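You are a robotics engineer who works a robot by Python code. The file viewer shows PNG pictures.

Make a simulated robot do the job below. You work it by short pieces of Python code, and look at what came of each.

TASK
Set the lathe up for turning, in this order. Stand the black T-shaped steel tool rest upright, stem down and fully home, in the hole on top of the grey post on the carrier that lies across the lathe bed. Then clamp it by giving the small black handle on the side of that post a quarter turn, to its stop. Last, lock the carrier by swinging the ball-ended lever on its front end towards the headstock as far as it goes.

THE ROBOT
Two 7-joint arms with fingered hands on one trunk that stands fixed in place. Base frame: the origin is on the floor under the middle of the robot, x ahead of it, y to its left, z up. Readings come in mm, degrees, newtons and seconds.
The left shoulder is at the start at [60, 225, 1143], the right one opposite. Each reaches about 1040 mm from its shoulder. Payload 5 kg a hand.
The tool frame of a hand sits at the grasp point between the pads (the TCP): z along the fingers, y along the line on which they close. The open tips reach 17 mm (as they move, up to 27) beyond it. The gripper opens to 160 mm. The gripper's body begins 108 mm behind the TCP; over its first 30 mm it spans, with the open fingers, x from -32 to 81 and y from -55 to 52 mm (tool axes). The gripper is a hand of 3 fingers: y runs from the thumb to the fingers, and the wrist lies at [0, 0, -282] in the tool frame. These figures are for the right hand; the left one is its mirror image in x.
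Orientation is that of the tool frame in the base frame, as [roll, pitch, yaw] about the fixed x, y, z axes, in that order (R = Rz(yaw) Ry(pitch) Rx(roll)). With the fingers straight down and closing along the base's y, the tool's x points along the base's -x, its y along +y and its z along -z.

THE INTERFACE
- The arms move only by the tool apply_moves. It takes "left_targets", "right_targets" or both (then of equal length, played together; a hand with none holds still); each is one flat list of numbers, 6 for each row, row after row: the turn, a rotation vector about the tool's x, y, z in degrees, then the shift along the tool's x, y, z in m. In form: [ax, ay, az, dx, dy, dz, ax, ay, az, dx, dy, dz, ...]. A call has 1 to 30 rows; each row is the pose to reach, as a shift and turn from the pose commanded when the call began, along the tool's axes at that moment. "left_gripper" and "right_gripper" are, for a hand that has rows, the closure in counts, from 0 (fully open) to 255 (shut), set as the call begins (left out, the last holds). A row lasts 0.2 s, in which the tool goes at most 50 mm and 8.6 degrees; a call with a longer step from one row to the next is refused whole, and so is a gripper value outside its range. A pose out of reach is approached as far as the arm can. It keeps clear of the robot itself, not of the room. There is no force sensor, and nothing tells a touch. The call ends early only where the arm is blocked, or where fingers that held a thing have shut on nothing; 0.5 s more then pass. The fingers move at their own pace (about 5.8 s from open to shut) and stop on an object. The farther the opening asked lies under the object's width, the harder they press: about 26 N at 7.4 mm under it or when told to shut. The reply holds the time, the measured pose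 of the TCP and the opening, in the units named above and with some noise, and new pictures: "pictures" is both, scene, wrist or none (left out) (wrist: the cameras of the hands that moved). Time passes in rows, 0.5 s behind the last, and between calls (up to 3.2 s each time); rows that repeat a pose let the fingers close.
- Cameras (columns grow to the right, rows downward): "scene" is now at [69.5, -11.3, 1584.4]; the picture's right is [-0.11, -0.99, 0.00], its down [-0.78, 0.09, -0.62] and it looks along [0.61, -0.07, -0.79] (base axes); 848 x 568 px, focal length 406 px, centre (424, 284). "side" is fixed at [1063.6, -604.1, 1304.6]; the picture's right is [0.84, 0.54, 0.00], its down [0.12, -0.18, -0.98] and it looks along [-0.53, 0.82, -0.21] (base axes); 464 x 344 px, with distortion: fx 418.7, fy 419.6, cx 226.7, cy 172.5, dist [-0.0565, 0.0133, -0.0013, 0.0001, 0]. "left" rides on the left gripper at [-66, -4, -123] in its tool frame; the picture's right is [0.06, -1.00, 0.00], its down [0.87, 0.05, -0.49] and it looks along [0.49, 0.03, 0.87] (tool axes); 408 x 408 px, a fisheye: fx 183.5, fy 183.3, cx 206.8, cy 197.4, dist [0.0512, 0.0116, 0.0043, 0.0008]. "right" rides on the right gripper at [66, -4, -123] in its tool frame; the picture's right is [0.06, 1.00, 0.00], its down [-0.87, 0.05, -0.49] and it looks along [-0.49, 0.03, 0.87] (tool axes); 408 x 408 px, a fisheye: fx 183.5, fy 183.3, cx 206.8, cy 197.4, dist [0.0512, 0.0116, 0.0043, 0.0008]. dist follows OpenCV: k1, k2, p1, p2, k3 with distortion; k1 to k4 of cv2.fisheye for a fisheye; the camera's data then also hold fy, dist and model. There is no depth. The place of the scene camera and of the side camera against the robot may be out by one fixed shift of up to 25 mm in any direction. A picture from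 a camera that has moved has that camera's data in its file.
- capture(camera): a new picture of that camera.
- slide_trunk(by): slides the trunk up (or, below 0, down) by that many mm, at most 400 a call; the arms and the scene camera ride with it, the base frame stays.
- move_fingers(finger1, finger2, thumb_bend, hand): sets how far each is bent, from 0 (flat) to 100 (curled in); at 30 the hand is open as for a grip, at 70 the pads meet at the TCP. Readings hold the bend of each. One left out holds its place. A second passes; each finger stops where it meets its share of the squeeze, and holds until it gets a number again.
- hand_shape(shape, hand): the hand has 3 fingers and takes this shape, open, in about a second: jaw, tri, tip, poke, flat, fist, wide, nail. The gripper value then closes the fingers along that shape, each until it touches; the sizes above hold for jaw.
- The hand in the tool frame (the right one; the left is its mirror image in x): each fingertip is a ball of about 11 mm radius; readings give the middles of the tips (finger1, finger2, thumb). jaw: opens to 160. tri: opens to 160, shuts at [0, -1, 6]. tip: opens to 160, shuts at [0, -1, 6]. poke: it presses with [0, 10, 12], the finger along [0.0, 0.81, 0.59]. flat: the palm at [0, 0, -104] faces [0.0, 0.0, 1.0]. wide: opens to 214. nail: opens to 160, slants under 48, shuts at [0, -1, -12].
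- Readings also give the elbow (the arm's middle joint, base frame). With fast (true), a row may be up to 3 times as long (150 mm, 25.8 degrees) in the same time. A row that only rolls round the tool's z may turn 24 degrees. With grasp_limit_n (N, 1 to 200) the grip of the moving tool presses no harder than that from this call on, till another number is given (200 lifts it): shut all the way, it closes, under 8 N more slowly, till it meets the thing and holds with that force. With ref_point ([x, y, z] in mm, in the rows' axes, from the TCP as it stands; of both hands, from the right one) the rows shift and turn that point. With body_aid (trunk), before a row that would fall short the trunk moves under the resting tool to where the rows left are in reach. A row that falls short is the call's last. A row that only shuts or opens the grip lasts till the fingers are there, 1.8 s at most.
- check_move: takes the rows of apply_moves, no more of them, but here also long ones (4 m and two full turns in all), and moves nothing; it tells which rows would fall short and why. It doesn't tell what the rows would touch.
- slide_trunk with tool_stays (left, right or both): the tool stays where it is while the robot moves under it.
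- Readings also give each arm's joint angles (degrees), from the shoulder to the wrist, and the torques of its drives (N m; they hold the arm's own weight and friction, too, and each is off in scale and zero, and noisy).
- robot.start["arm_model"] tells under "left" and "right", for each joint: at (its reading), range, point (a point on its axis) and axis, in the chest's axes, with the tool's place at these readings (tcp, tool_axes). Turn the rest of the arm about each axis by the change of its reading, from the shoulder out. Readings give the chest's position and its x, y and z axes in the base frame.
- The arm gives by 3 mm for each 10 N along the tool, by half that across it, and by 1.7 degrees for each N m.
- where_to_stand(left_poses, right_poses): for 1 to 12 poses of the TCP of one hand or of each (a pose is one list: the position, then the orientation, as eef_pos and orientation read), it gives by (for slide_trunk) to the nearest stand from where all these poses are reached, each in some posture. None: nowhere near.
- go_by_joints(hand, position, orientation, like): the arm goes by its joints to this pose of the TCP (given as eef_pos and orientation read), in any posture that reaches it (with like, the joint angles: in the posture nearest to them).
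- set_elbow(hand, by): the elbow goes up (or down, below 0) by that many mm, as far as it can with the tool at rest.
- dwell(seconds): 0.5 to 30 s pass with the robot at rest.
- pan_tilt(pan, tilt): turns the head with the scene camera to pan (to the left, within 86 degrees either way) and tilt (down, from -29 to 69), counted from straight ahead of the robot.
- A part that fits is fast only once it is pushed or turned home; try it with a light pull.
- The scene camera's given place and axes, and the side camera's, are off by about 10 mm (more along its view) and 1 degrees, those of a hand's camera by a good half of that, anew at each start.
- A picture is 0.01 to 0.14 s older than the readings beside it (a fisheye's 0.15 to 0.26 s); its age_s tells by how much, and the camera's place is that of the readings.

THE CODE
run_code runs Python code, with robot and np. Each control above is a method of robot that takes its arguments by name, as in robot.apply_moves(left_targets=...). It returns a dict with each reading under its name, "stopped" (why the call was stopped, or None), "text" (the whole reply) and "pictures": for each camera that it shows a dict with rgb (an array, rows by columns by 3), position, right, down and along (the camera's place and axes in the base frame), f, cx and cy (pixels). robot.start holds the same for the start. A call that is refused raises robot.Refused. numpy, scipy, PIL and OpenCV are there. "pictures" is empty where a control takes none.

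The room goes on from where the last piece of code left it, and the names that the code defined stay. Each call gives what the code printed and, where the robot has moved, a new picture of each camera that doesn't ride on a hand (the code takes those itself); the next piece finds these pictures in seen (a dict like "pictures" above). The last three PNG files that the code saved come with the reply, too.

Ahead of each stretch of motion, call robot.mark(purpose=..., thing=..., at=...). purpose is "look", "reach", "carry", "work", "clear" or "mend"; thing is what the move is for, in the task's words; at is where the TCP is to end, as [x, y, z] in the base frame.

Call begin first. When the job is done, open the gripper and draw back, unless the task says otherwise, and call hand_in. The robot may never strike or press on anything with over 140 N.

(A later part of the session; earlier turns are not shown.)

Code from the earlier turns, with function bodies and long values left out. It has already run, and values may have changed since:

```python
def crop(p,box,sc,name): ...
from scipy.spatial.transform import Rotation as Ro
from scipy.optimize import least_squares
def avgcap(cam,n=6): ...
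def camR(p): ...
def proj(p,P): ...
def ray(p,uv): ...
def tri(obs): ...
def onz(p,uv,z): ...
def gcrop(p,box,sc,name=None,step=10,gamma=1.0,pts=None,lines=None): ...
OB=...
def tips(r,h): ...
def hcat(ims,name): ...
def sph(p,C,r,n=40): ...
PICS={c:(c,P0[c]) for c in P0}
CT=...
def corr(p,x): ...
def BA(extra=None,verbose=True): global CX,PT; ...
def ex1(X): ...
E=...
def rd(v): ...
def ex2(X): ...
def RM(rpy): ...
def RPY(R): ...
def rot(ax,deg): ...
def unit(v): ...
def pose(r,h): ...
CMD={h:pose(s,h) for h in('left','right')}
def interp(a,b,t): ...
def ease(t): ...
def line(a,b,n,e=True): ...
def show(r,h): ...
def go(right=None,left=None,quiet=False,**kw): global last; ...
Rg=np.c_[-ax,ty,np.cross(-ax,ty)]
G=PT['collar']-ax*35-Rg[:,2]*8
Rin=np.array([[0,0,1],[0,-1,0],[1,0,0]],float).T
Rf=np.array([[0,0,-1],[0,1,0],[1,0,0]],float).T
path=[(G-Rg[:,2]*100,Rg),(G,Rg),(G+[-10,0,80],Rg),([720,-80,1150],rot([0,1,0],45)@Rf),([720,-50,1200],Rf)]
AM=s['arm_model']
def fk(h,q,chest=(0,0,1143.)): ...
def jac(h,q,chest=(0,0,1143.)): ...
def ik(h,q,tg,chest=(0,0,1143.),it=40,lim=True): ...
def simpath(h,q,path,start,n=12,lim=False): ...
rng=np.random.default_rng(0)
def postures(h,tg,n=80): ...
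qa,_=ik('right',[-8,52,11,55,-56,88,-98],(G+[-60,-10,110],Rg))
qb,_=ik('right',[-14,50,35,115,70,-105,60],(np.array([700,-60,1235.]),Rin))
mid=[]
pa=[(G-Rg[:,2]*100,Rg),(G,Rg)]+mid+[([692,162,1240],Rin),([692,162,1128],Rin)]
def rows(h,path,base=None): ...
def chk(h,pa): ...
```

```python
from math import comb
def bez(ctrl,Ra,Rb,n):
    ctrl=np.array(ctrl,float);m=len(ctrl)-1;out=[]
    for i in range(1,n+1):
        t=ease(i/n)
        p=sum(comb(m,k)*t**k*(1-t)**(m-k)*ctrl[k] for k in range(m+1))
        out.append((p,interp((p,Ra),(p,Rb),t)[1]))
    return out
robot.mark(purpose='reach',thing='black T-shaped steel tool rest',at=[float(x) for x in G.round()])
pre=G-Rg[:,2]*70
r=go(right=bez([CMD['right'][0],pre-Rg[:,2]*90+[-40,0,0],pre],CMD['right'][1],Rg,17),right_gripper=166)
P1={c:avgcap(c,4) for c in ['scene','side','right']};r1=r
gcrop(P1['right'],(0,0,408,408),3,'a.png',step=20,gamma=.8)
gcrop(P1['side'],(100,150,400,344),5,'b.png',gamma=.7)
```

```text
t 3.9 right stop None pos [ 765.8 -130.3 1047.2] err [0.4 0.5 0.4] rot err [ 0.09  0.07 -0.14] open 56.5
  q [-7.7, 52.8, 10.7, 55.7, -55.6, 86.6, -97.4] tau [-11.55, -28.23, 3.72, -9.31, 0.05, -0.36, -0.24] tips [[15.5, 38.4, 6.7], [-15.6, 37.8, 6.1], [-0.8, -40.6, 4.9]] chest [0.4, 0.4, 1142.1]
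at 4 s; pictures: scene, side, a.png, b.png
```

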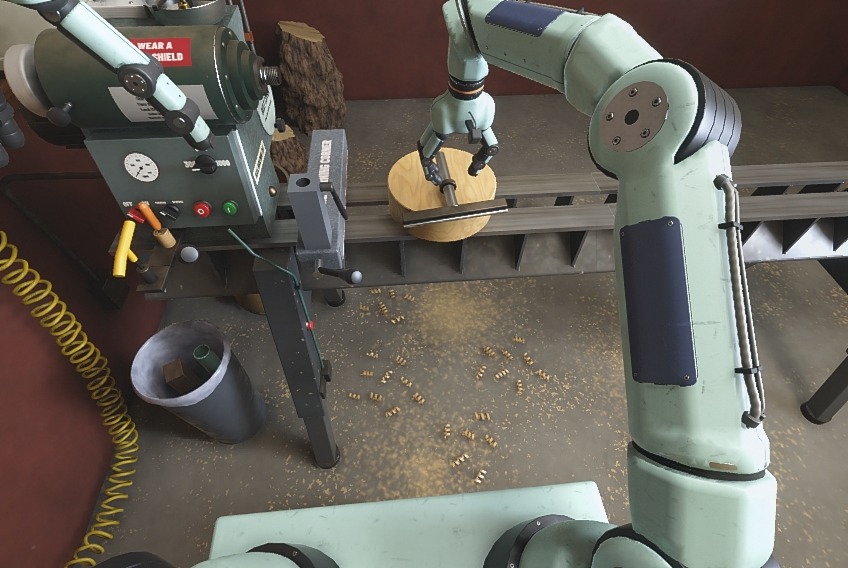

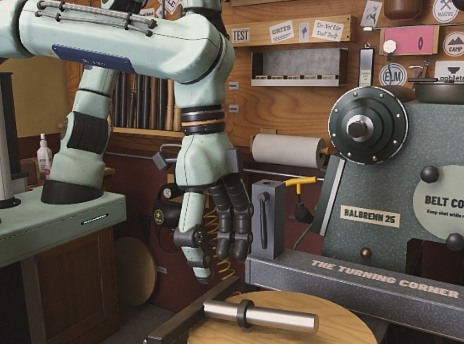

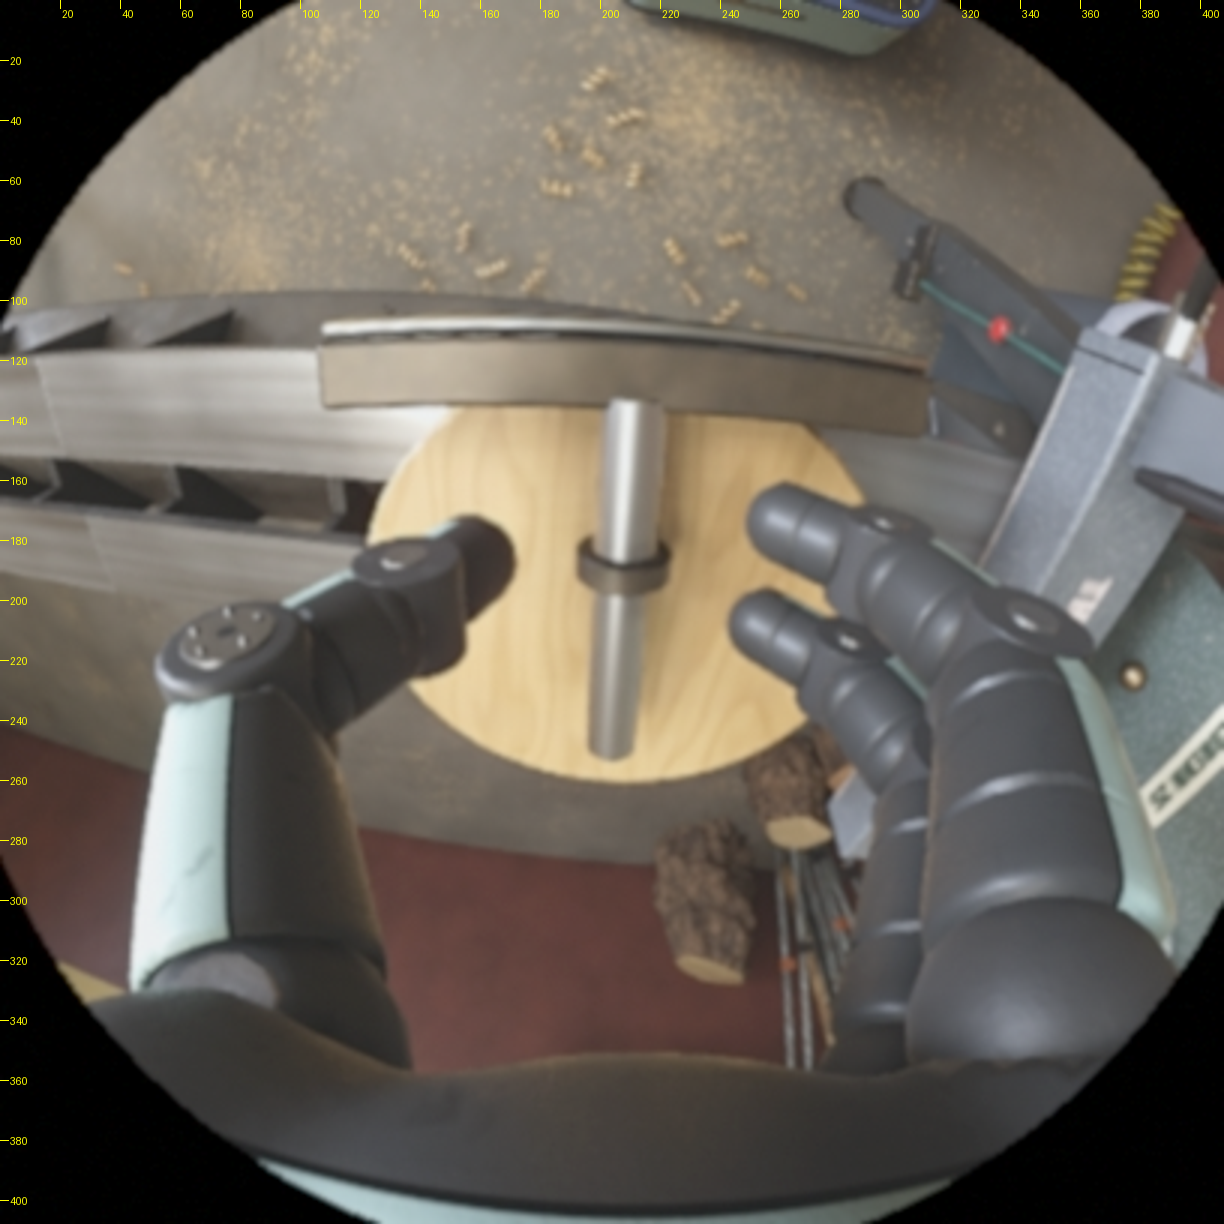

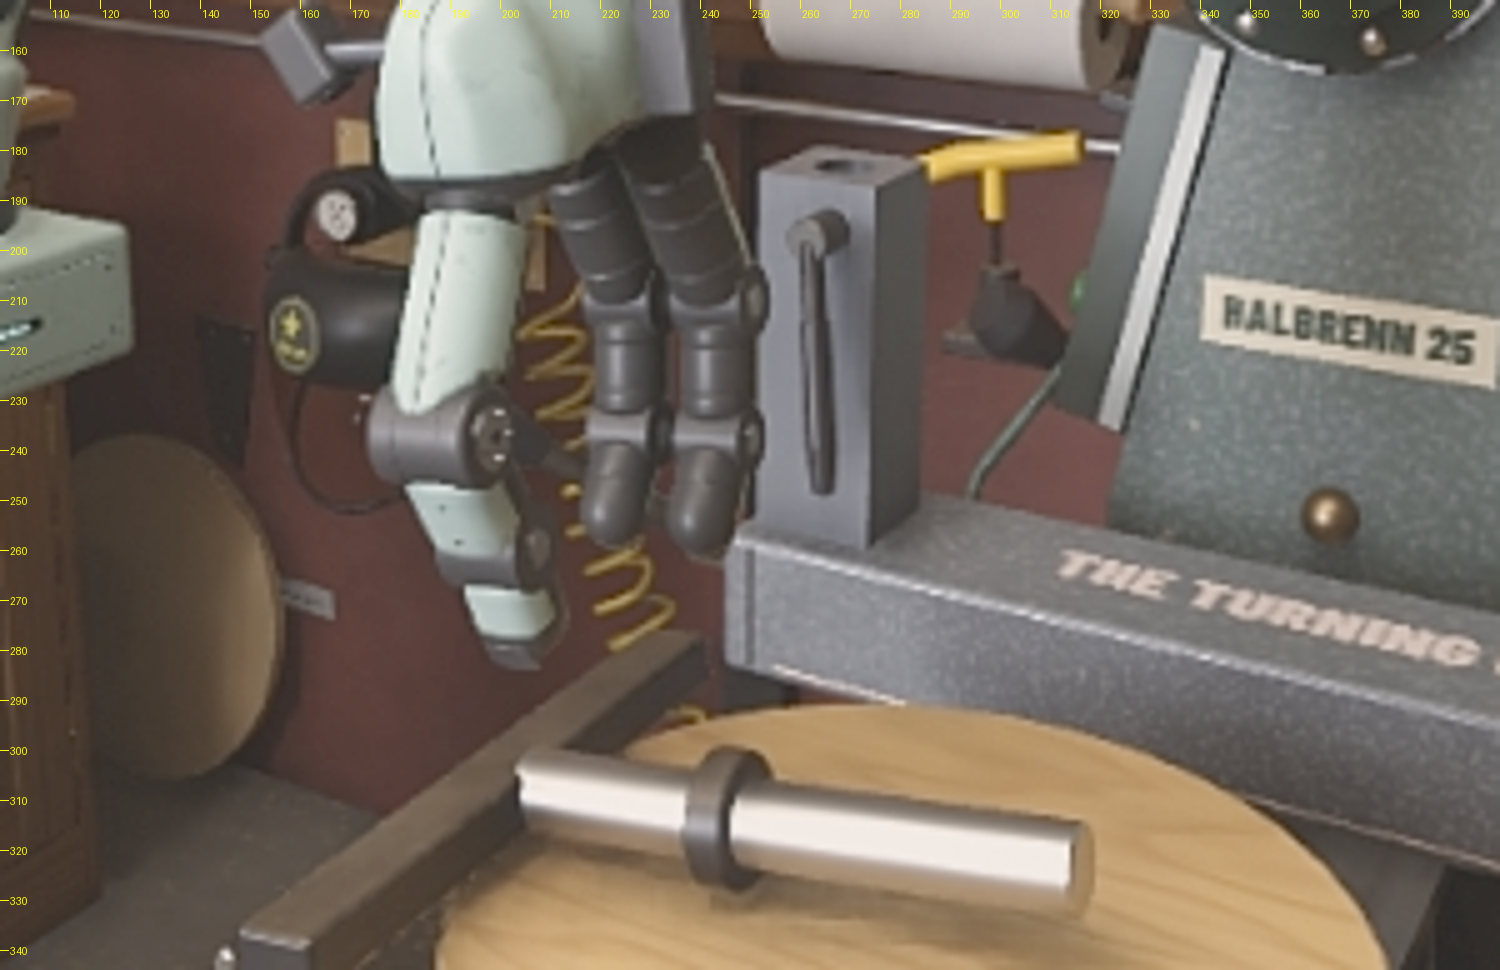

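```python
T1=tips(r1,'right')
p=corr(P1['right'],CX['right'])
ks=['barLs','barLr','barRs','barRr','collar','stemend','rodL','rodR','htip','brass','bFR','bBR','l4']
gcrop(p,(95,95,320,265),7,'a.png',gamma=.8,pts=[PT[k] for k in ks],lines=[sph(p,t,rr) for t,rr in zip(T1,(10,10,12))])
gcrop(p,(320,80,408,290),6,'b.png',gamma=.8,pts=[PT[k] for k in ks])
p=corr(P1['side'],CX['side']);p2=corr(P1['scene'],CX['scene'])
hcat([gcrop(p,(180,220,270,300),9,gamma=.7,lines=[sph(p,t,rr) for t,rr in zip(T1,(10,10,12))]),gcrop(p2,(410,135,500,215),9,gamma=.7,pts=[PT[k] for k in ks],lines=[sph(p2,t,rr) for t,rr in zip(T1,(10,10,12))])],'c.png')
print(P1['scene']['position'],P1['scene']['along'])
```

```text
[  69.7  -11.2 1584.4] [ 0.6142 -0.0705 -0.786 ]
at 4 s; pictures: a.png, b.png, c.png
```

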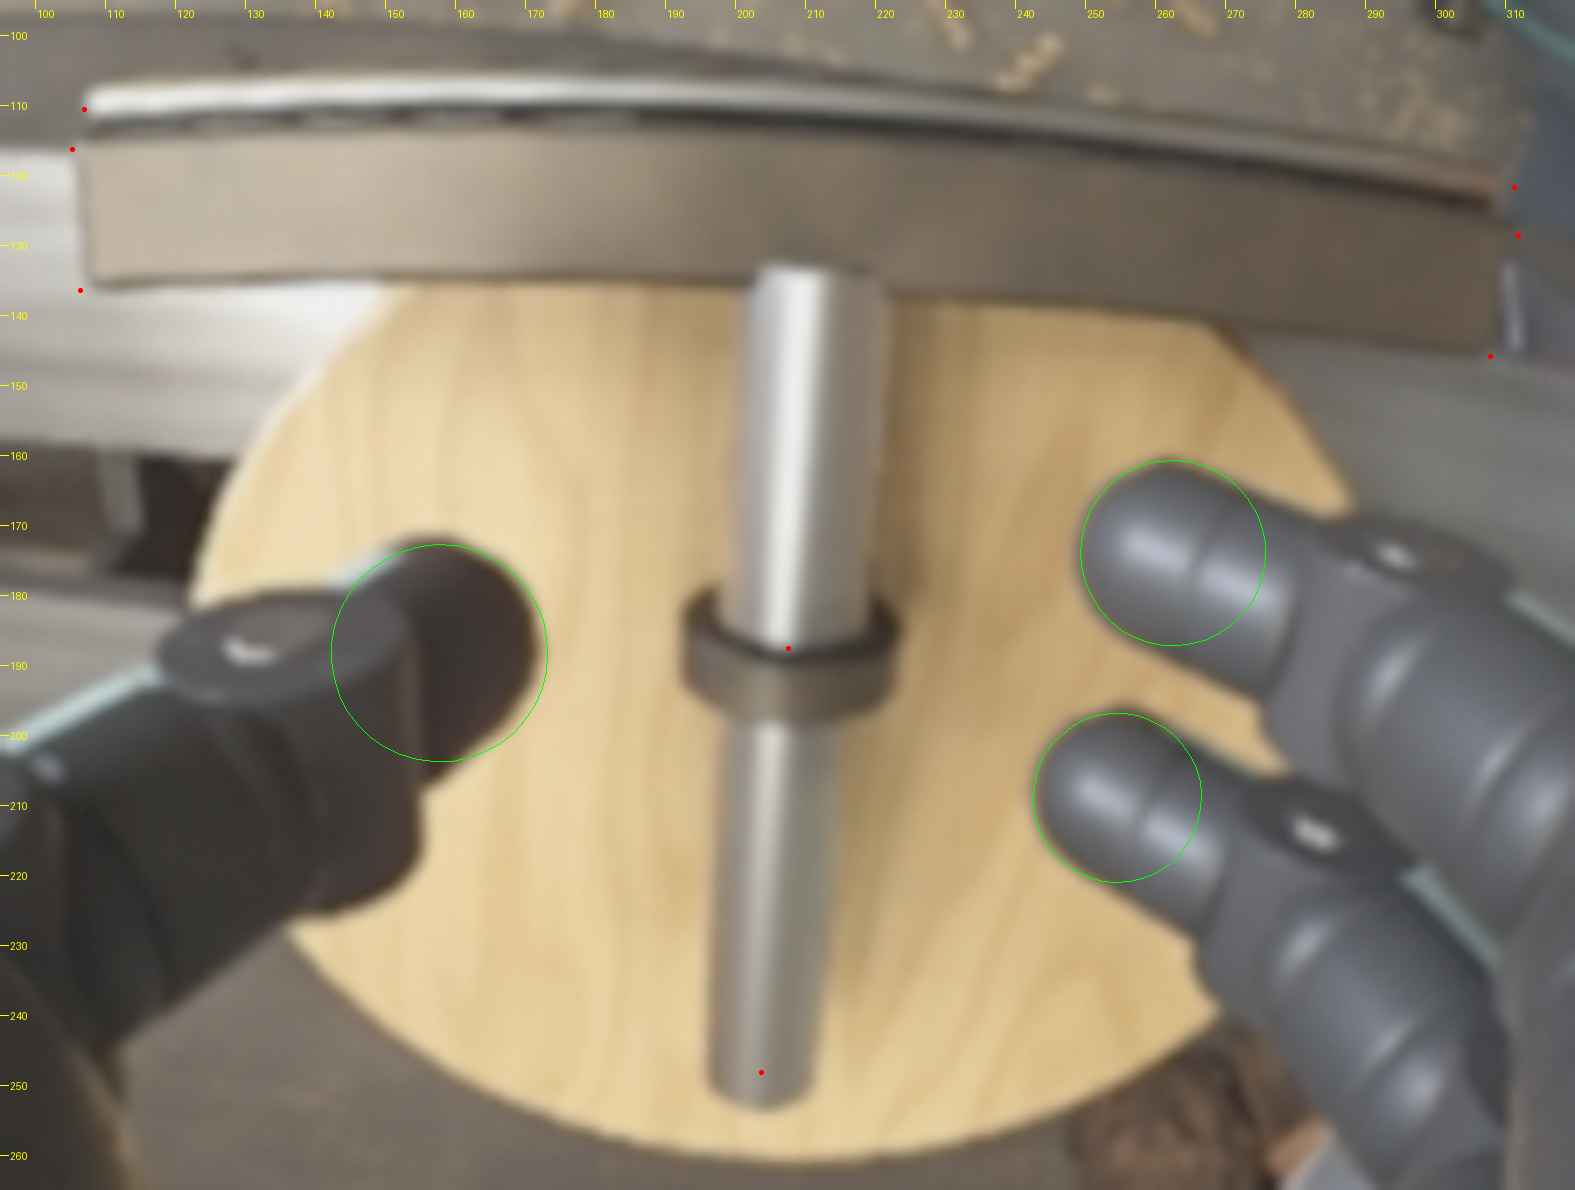

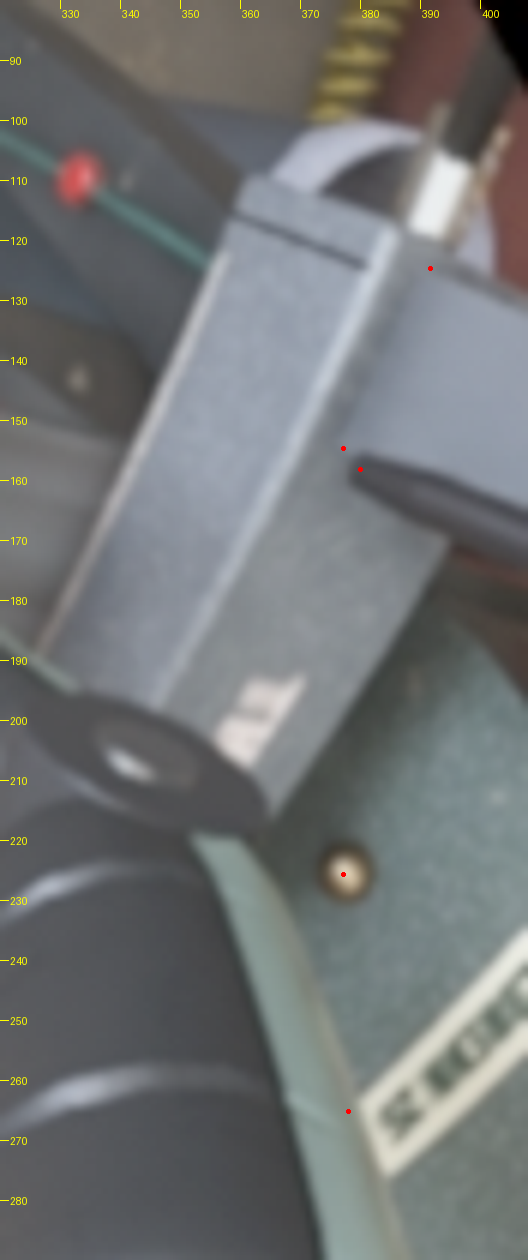

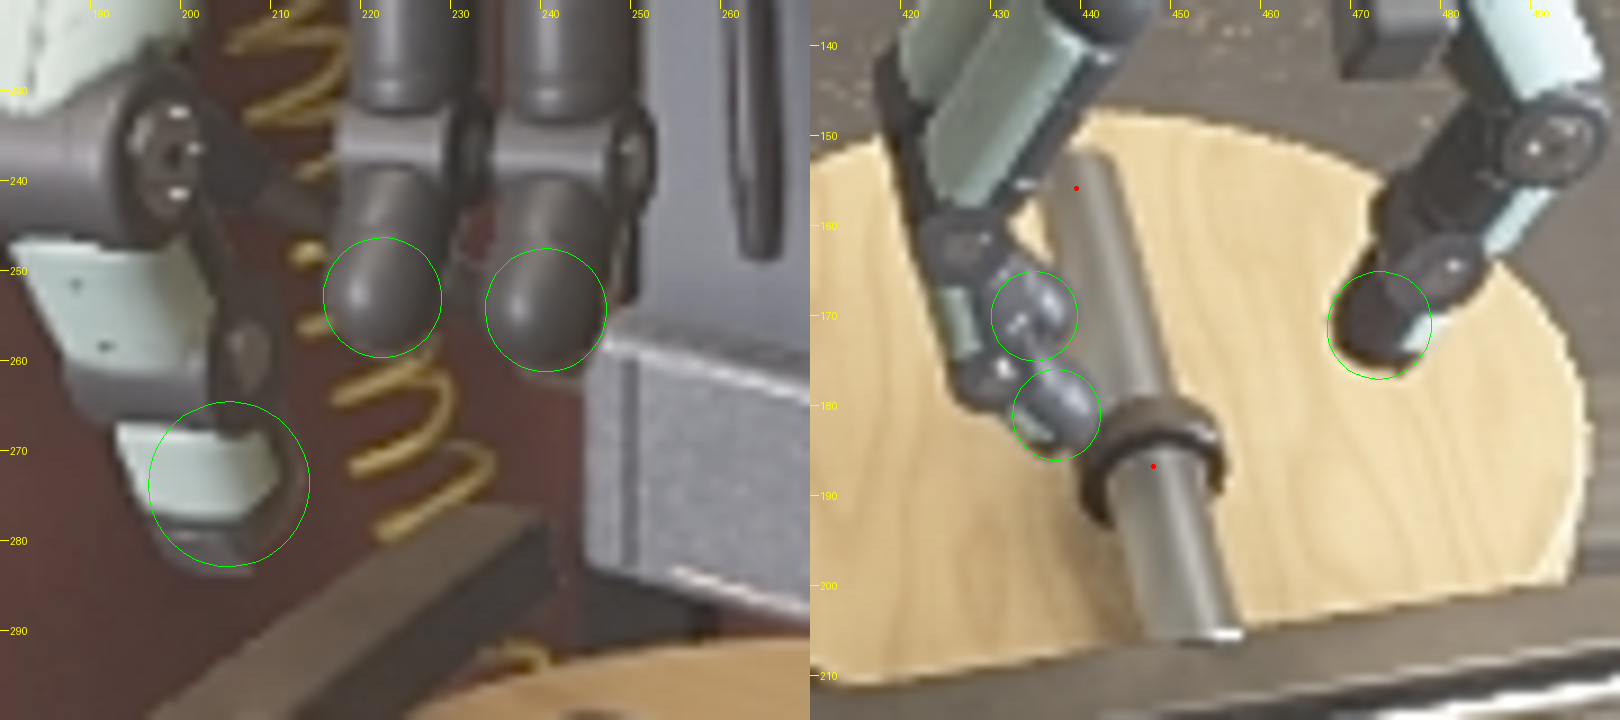

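```python
PICS['r1']=('right',P1['right'])
for k,uv in dict(barLs=(307.8,145.5),barLr=(310,127),barRs=(107.3,136.5),barRr=(105.8,115.6),collar=(207.8,188),stemend=(203.6,247.5),htip=(379.5,158.3),brass=(377.8,225.5),bFR=(392,124.5),bBR=(377.5,154.5),l4=(379,264.5),l3=(385,276.5)).items(): OB[k]['r1']=uv
del OB['l3']['r1']
OB['stemend']['scene']=(439,155.3)
CT+=[('r1',T1[0],(262.2,174)),('r1',T1[1],(254.8,208.4)),('r1',T1[2],(156.5,187.3)),('side',T1[0],(222.5,252.8)),('side',T1[1],(240.2,254.3)),('side',T1[2],(205.2,273.8)),('scene',T1[0],(437.3,180.5)),('scene',T1[2],(473.6,170.8))]
E['r1']=[(122.5,181),(130,161),(143,143),(140,232),(160,247.5),(185,258),(210,261),(240,254.5),(266,241.5),(287.5,166),(272,145)]
BA(ex2)
PC={k:corr(p,CX[c]) for k,(c,p) in PICS.items()}
o=least_squares(rd,[820,-125,950,125]);print(o.x,o.fun.round(1))
SIL={'r1':[(201.3,140),(199.6,160),(198.2,176),(221.5,140),(220.4,160),(219.2,176),(197.8,203),(196.6,225),(196,245),(215.8,203),(213.8,225),(211.8,245)],
'side':[(215,300.3),(232,303),(260,306.5),(285,310.3),(310,313.8),(260,326),(285,329.8),(308,333)],
'scene':[(444.3,156),(450.3,177),(453.7,190),(457.3,203),(443.3,190),(447,205)]}
def rs(v):
    A=np.array([740,v[0],v[1]]);B=np.array([910,v[2],v[3]]);a=unit(B-A);out=[]
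    for c in SIL:
        for uv in SIL[c]:
            n=unit(np.cross(ray(PC[c],uv),a));out.append(abs(n@(A-PC[c]['position']))-v[4])
    return np.array(out)
o=least_squares(rs,[-133,965,-119,984,12.7]);print(o.x.round(1),o.fun.round(1))
A=np.array([740,*o.x[:2]]);B=np.array([910,*o.x[2:4]]);ax=unit(B-A);print(np.degrees(np.arctan2(ax[1],ax[0])),np.degrees(np.arcsin(ax[2])))
ty=unit(np.cross([0,0,1],ax));Rg=np.c_[-ax,ty,np.cross(-ax,ty)]
for k in ks[:8]: print(k,((PT[k]-A)@Rg).round(1))
```

```text
scene {'l1': [0.3, 1.7]}
side {'barLr': [-1.6, 0.6]}
left {}
right {}
r1 {}
scene [-14.59   0.52  18.88  -0.76  -0.22  -1.55]
side [11.43  9.57  6.97  0.1   0.64  0.26]
left [ 3.06  5.53  1.4  -0.09  0.75  0.31]
right [-1.13  1.49  5.39 -0.16 -0.75 -0.27]
hole [ 699.3  161.9 1088.3] [1.1 1.1 0.9]
pFL [ 672.7  187.4 1088.3] [1.2 1.1 1. ]
pFR [ 673.   135.9 1088.2] [0.9 0.9 0.9]
pBR [ 725.4  135.9 1088.2] [1.  1.1 1. ]
pBL [ 725.3  187.8 1088.3] [1.3 1.3 1. ]
bFR [673. 136. 936.] [0.9 1.  1.2]
bBR [725.5 135.9 935.8] [0.9 1.1 1.3]
htip [723.4  99.8 971.6] [0.9 1.2 1.3]
hub [ 706.3  112.7 1070.4] [1.3 1.3 1.2]
ball [552.3  75.  986. ] [1.3 1.1 1.4]
barLs [737.3 -18.1 964.6] [0.8 0.9 1.2]
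barLr [716.4 -20.  960.2] [0.9 1.  1.4]
barRs [ 754.5 -244.4  978.8] [0.9 0.8 1.1]
barRr [ 732.6 -245.8  975.2] [0.8 0.8 1.1]
collar [ 809.4 -126.8  972.6] [1.  0.8 1.2]
stemend [ 910.1 -118.3  983.8] [1.1 0.9 1.2]
rodL [710.  -18.  952.9] [2.1 1.2 2.7]
rodR [ 728.5 -248.2  966.7] [1.2 1.1 1.3]
shaftend [630.1 166.9 903.9] [2.5 1.4 3.7]
carBR [1117.   119.1  935.1] [5.6 2.3 3.2]
brass [877.  284.4 928.6] [1.5 2.  1.8]
green [746.5 334.1 995.7] [3.5 1.8 3.8]
red [745.  390.5 995.5] [4.  2.3 4.2]
spindle [ 861.4  192.5 1204.4] [1.4 1.5 1.3]
b1 [ 838.   265.8 1269. ] [1.5 1.6 1.4]
b2 [ 888.9  264.7 1266.8] [1.5 1.7 1.4]
b3 [ 799.2  265.4 1234.4] [1.5 1.5 1.3]
b4 [ 797.7  265.2 1183.2] [1.5 1.5 1.3]
b5 [ 831.8  265.4 1144.8] [1.5 1.6 1.5]
l1 [ 815.8  288.8 1028.5] [2.  1.9 1.8]
l2 [813.9 289.2 997.4] [1.6 1.8 1.6]
l3 [ 938.8  288.6 1027.4] [1.6 2.  1.7]
l4 [938.  289.5 996.9] [1.6 2.1 1.6]
[ 863.43358296 -120.20145137  949.81726752  130.78302001] [-1.8 -0.9 -0.2  0.3  0.1  2.2 -0.1 -1.2 -1.  -0.4  1.5  2.5  0.2  2.8
 -0.   0.  -1.4 -1.1 -2.5  0.5  1.2  0.7  1.6  3.   5.2  3.8  2.1  0.4
  0.9 -0.8 -1.4  0.  -2.8 -3.3 -0.6  0.6 -4.6 -2.9 -1.3 -1.2]
[-131.7  963.1 -118.4  983.    11.8] [-0.8 -0.   0.7 -1.  -0.2  0.2 -0.2  0.3  0.1 -0.7 -0.4 -0.2  0.4  0.2
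  1.   0.7  0.7  1.3  0.8  0.1 -0.9 -0.3 -0.7 -0.7 -0.4 -0.1]
4.4605184140232 6.639779985423834
barLs [ -6.2 113.4  -0.7]
barLr [ 15.1 113.2   1.2]
barRs [  -7.4 -113.5  -14.9]
barRr [  14.7 -113.2  -13.9]
collar [-70.2  -0.5  -1.3]
stemend [-1.719e+02  1.000e-01 -8.000e-01]
rodL [ 22.1 115.6   7.8]
rodR [  20.  -115.3   -5.9]
at 4 s; pictures: none, as the robot has not moved
```

```python
A=A+[0,0,.5]
G=A+37*ax-Rg[:,2]*4.8+Rg[:,1]*0.0-np.array([.4,.5,.4])
r=go(right=line(CMD['right'],(G,Rg),7),right_gripper=188)
P2={c:avgcap(c,3) for c in ['side','right']};r2=r
T2=tips(r,'right');print((T2-A)@Rg)
p=corr(P2['side'],CX['side'])
gcrop(P2['right'],(100,80,320,320),5,'a.png',step=20,gamma=.8)
gcrop(p,(140,240,340,344),7,'b.png',gamma=.7,lines=[sph(p,t,rr) for t,rr in zip(T2,(10,10,12))])
```

```text
t 5.6 right stop None pos [ 774.5 -129.   972.3] err [-1.2  0.4  0. ] rot err [0.06 0.45 0.15] open 41.8
  q [-5.5, 57.6, 10.7, 57.9, -54.4, 77.9, -92.8] tau [-11.68, -29.0, 4.11, -9.49, 0.07, -0.42, -0.27] tips [[14.8, 31.3, 6.0], [-14.2, 30.6, 5.6], [0.6, -32.6, 5.0]] chest [0.3, 0.3, 1142.1]
[[-20.45543645  31.26567567   1.19561444]
 [-49.45925263  30.63506081   1.01962637]
 [-34.81631583 -32.60165014   0.43414362]]
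at 6 s; pictures: scene, side, a.png, b.png
```

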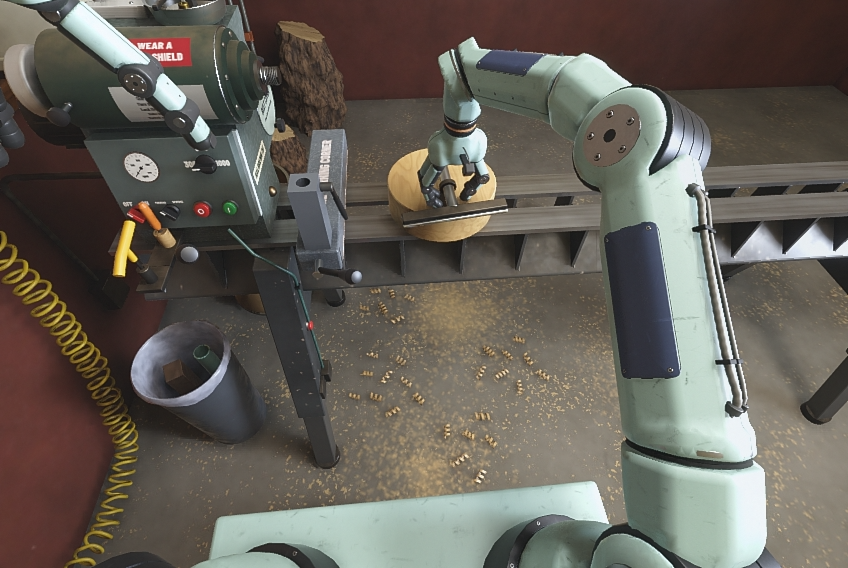

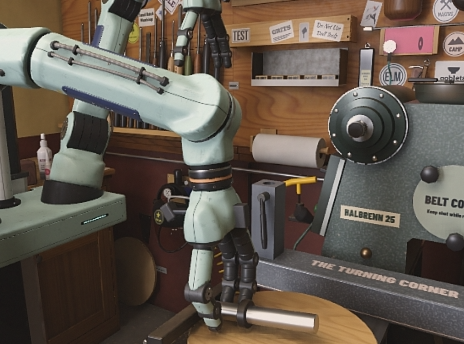

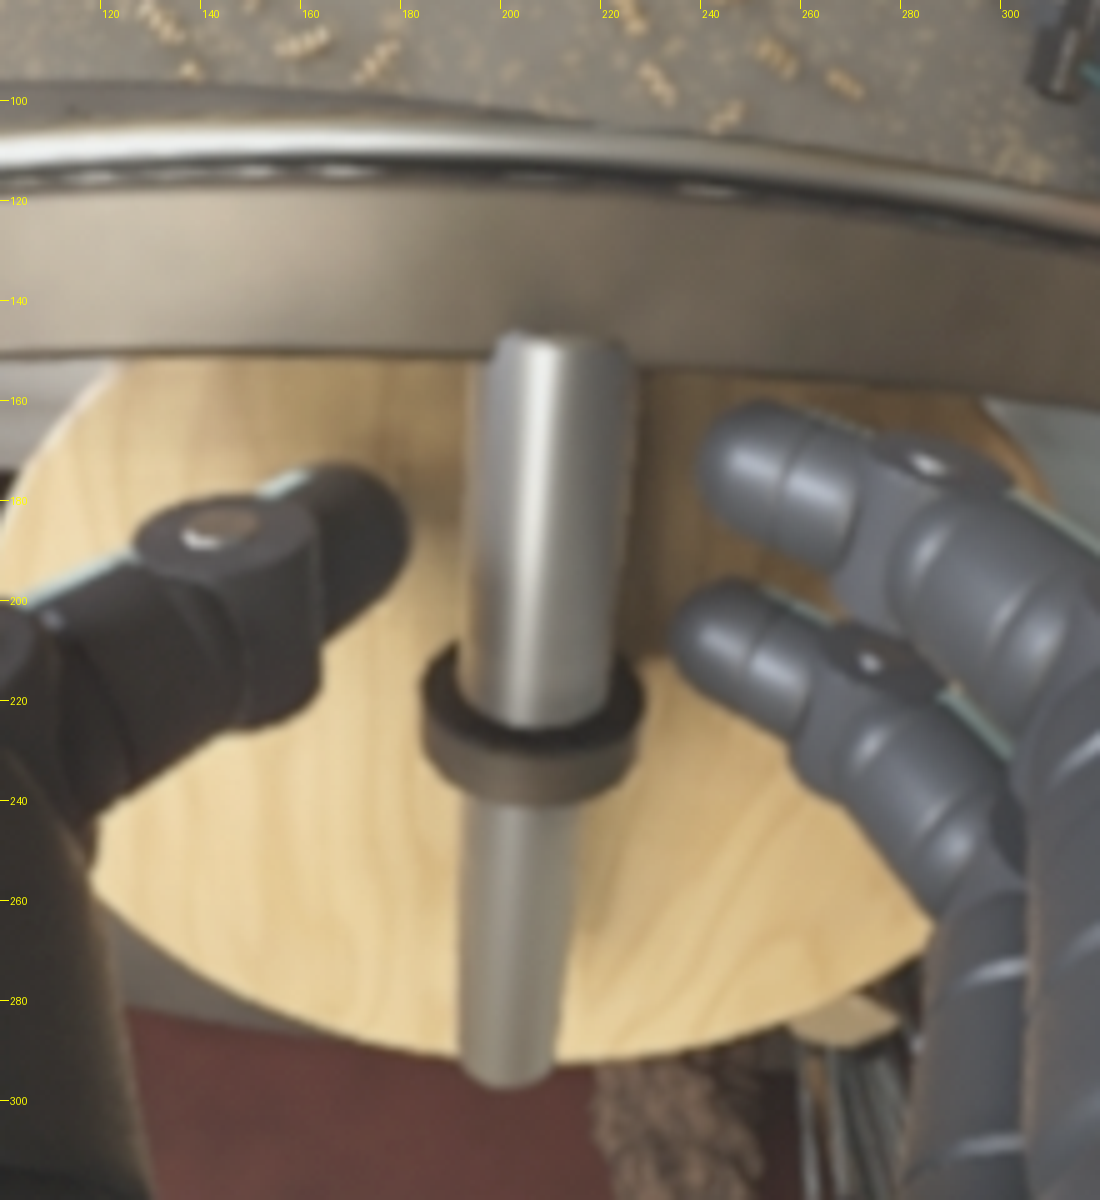

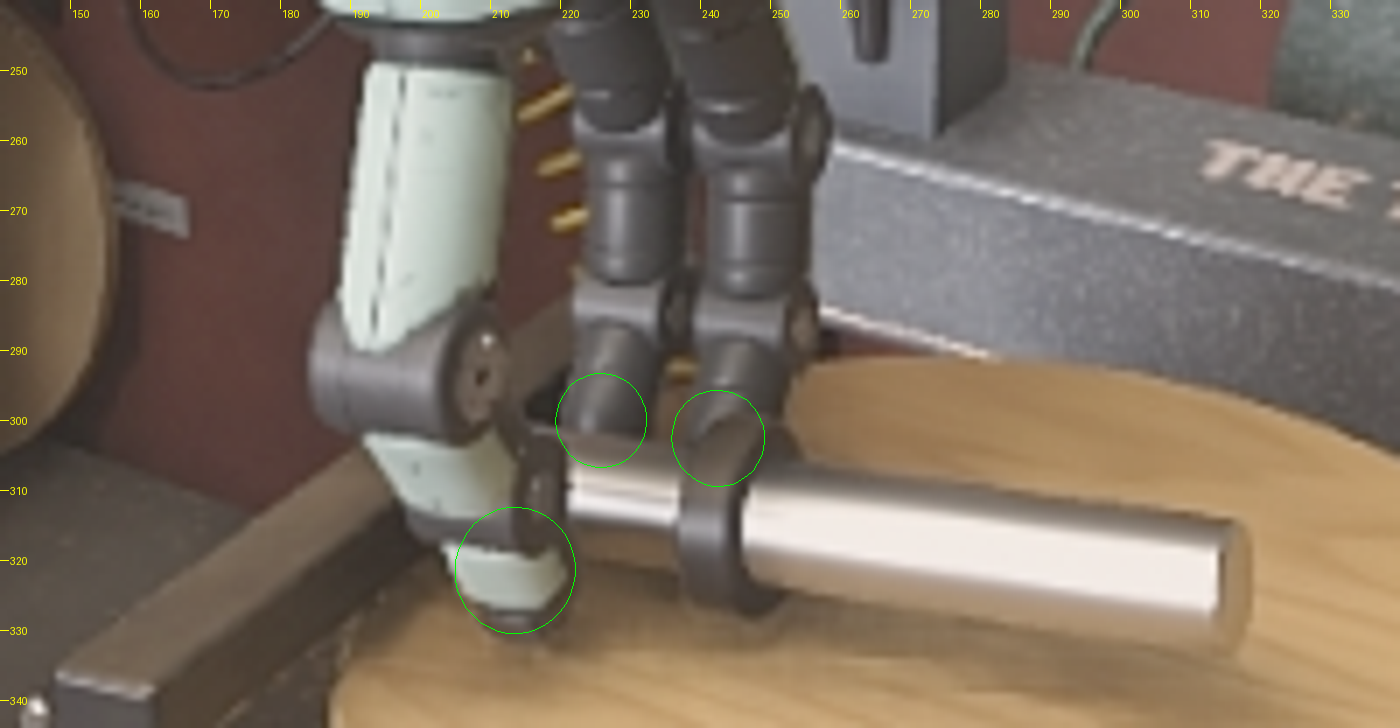

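```python
G2=G+ax*1.6+Rg[:,2]*0.6
r=go(right=[(G2,Rg)]*6,right_gripper=255)
P3={c:avgcap(c,3) for c in ['side','right']};r3=r
T3=tips(r,'right');print((T3-A)@Rg)
p=corr(P3['side'],CX['side'])
gcrop(P3['right'],(100,80,320,320),5,'a.png',step=20,gamma=.8)
gcrop(p,(140,240,340,344),7,'b.png',gamma=.7,lines=[sph(p,t,rr) for t,rr in zip(T3,(10,10,12))])
```

```text
t 7.7 right stop None pos [ 777.4 -129.2  971.5] err [ 0.1  0.  -0.3] rot err [0.16 0.45 0.16] open 22.2
  q [-5.5, 58.0, 10.7, 57.2, -54.3, 78.1, -93.3] tau [-11.36, -33.05, 3.38, -10.72, -0.46, -0.28, -0.33] tips [[14.6, 19.6, 6.0], [-14.8, 20.3, 5.7], [0.0, -22.0, 3.9]] chest [0.5, 0.3, 1142.1]
[[-23.44767508  19.15165754   2.31376271]
 [-52.84735439  19.92167753   2.23678393]
 [-38.16281619 -22.42047554   0.48281377]]
at 8 s; pictures: scene, side, a.png, b.png
```

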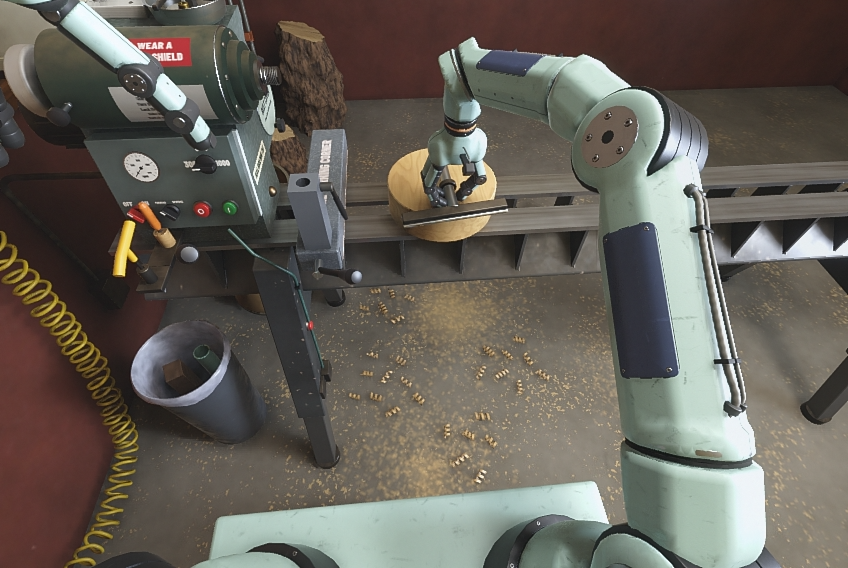

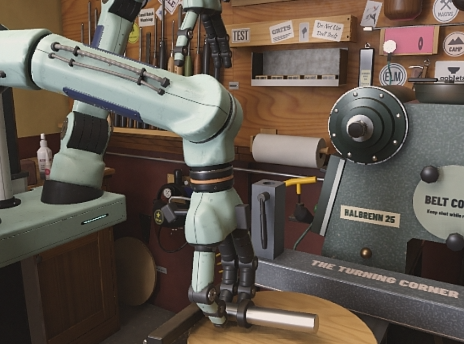

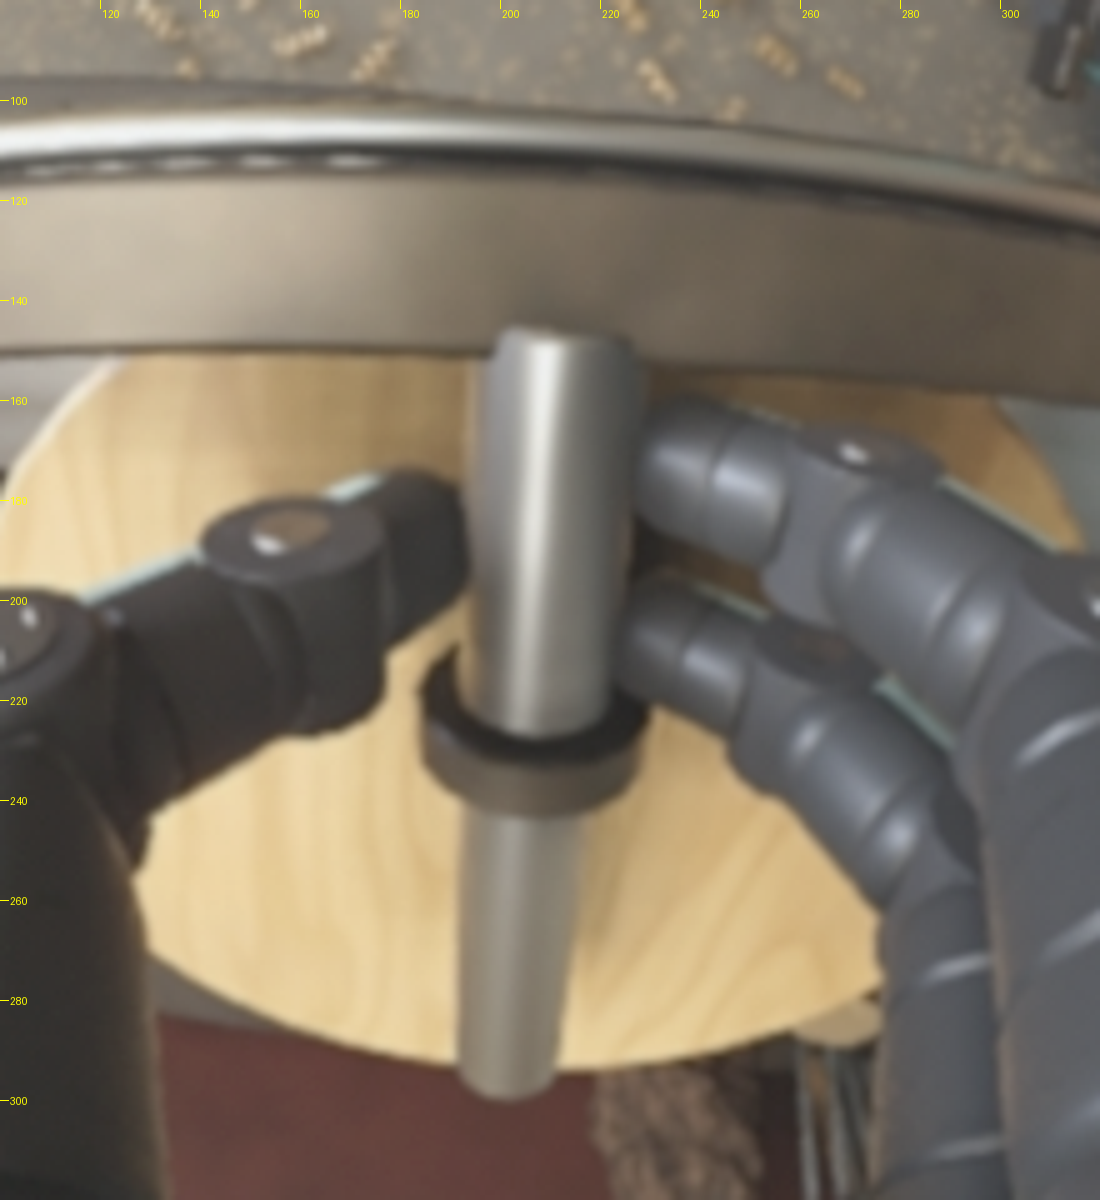

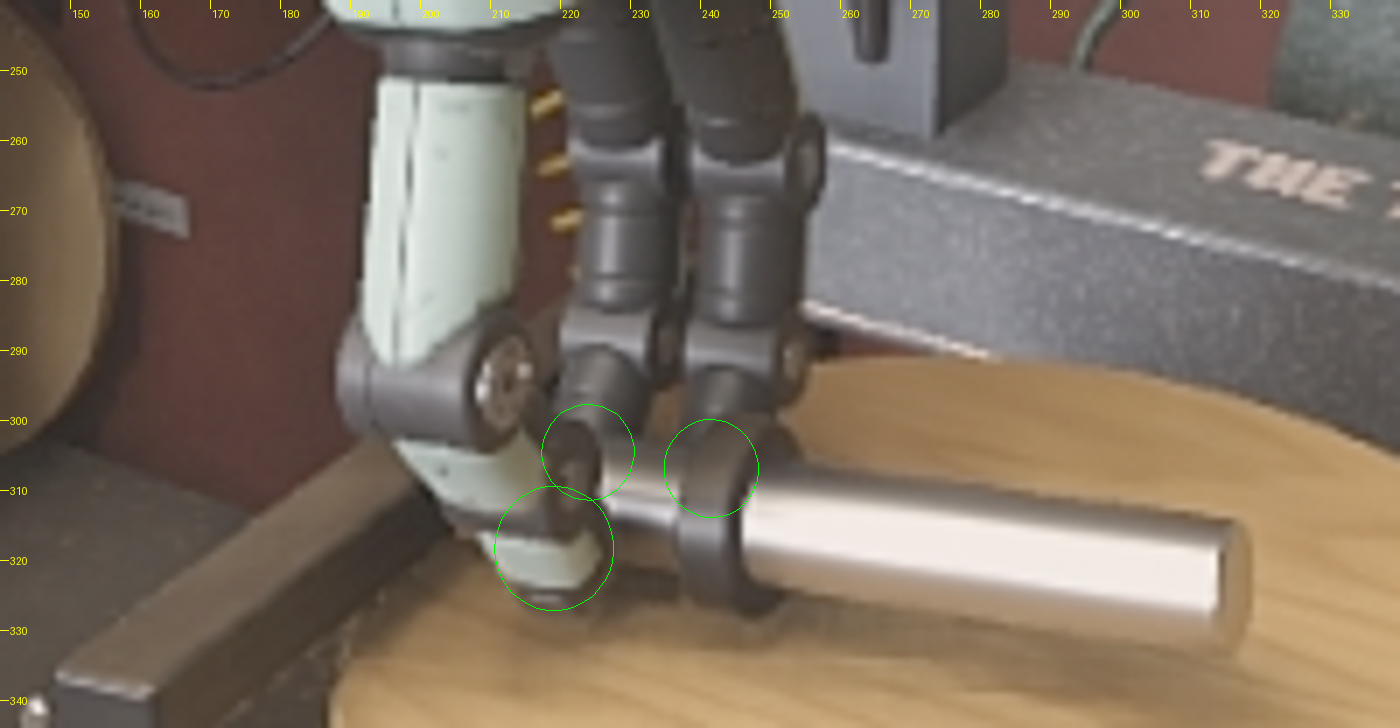

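```python
robot.mark(purpose='carry',thing='black T-shaped steel tool rest',at=[695.,162.,1126.])
r=go(right=line(CMD['right'],(G2+[-3,0,50],Rg),7))
P4={c:avgcap(c,3) for c in ['side','right']};r4=r
gcrop(P4['right'],(100,80,320,320),5,'a.png',step=20,gamma=.8)
gcrop(P4['side'],(130,200,340,344),7,'b.png',gamma=.7)
```

```text
t 9.2 right stop stopped in row 6 (right hand): the held thing left the tool; the commanded pose is now the measured one pos [ 774.6 -130.  1017. ] err [ 0.3 -0.8 -4.8] rot err [0.19 0.06 0.06] open 0.2
  q [-7.1, 55.4, 10.2, 55.1, -54.6, 83.4, -96.4] tau [-12.29, -28.7, 3.29, -9.56, -0.06, -0.23, -0.31] tips [[14.4, 8.9, 5.2], [-14.0, 9.1, 5.9], [-0.1, -11.6, 4.6]] chest [0.5, 0.3, 1142.1]
t: 9.2
left_eef_pos: [454.0, 277.5, 1342.9]
left_orientation: [-180.0, 0.0, -180.0]
left_opening: 159.9
left_shape: jaw
left_bend: [30.0, 30.0, 30.0]
left_fingertips: [[-15.4, 90.5, 5.8], [15.0, 91.4, 6.2], [0.1, -92.4, 4.7]]
left_joint angles: [-25.0, 3.4, -9.4, 81.5, -62.7, 124.7, 59.4]
left_joint torques: [-4.14, -8.58, 3.79, -9.2, -0.07, 0.05, -0.08]
left_elbow: [119.1, 340.5, 1524.4]
right_eef_pos: [774.6, -130.0, 1017.0]
right_orientation: [179.8, 6.6, -175.5]
right_opening: 0.2
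right_shape: jaw
right_bend: [70.0, 70.0, 70.0]
right_fingertips: [[14.4, 8.9, 5.2], [-14.0, 9.1, 5.9], [-0.1, -11.6, 4.6]]
right_joint angles: [-7.1, 55.4, 10.2, 55.1, -54.6, 83.4, -96.4]
right_joint torques: [-12.29, -28.7, 3.29, -9.56, -0.06, -0.23, -0.31]
right_elbow: [408.8, -246.5, 1346.5]
right joints allow a turn about the tool's z of: [340.0, -80.0]
trunk travel left (down, up): [-531.0, 59.0]
chest position: [0.5, 0.3, 1142.1]
chest axes: [[1.0, 0.0, -0.0003], [0.0, 1.0, -0.0001], [0.0003, 0.0001, 1.0]]
head pan, tilt: [-6.5, 51.8]
stopped in row 6 (right hand): the held thing left the tool; the commanded pose is now the measured one
at 9 s; pictures: scene, side, a.png, b.png
```

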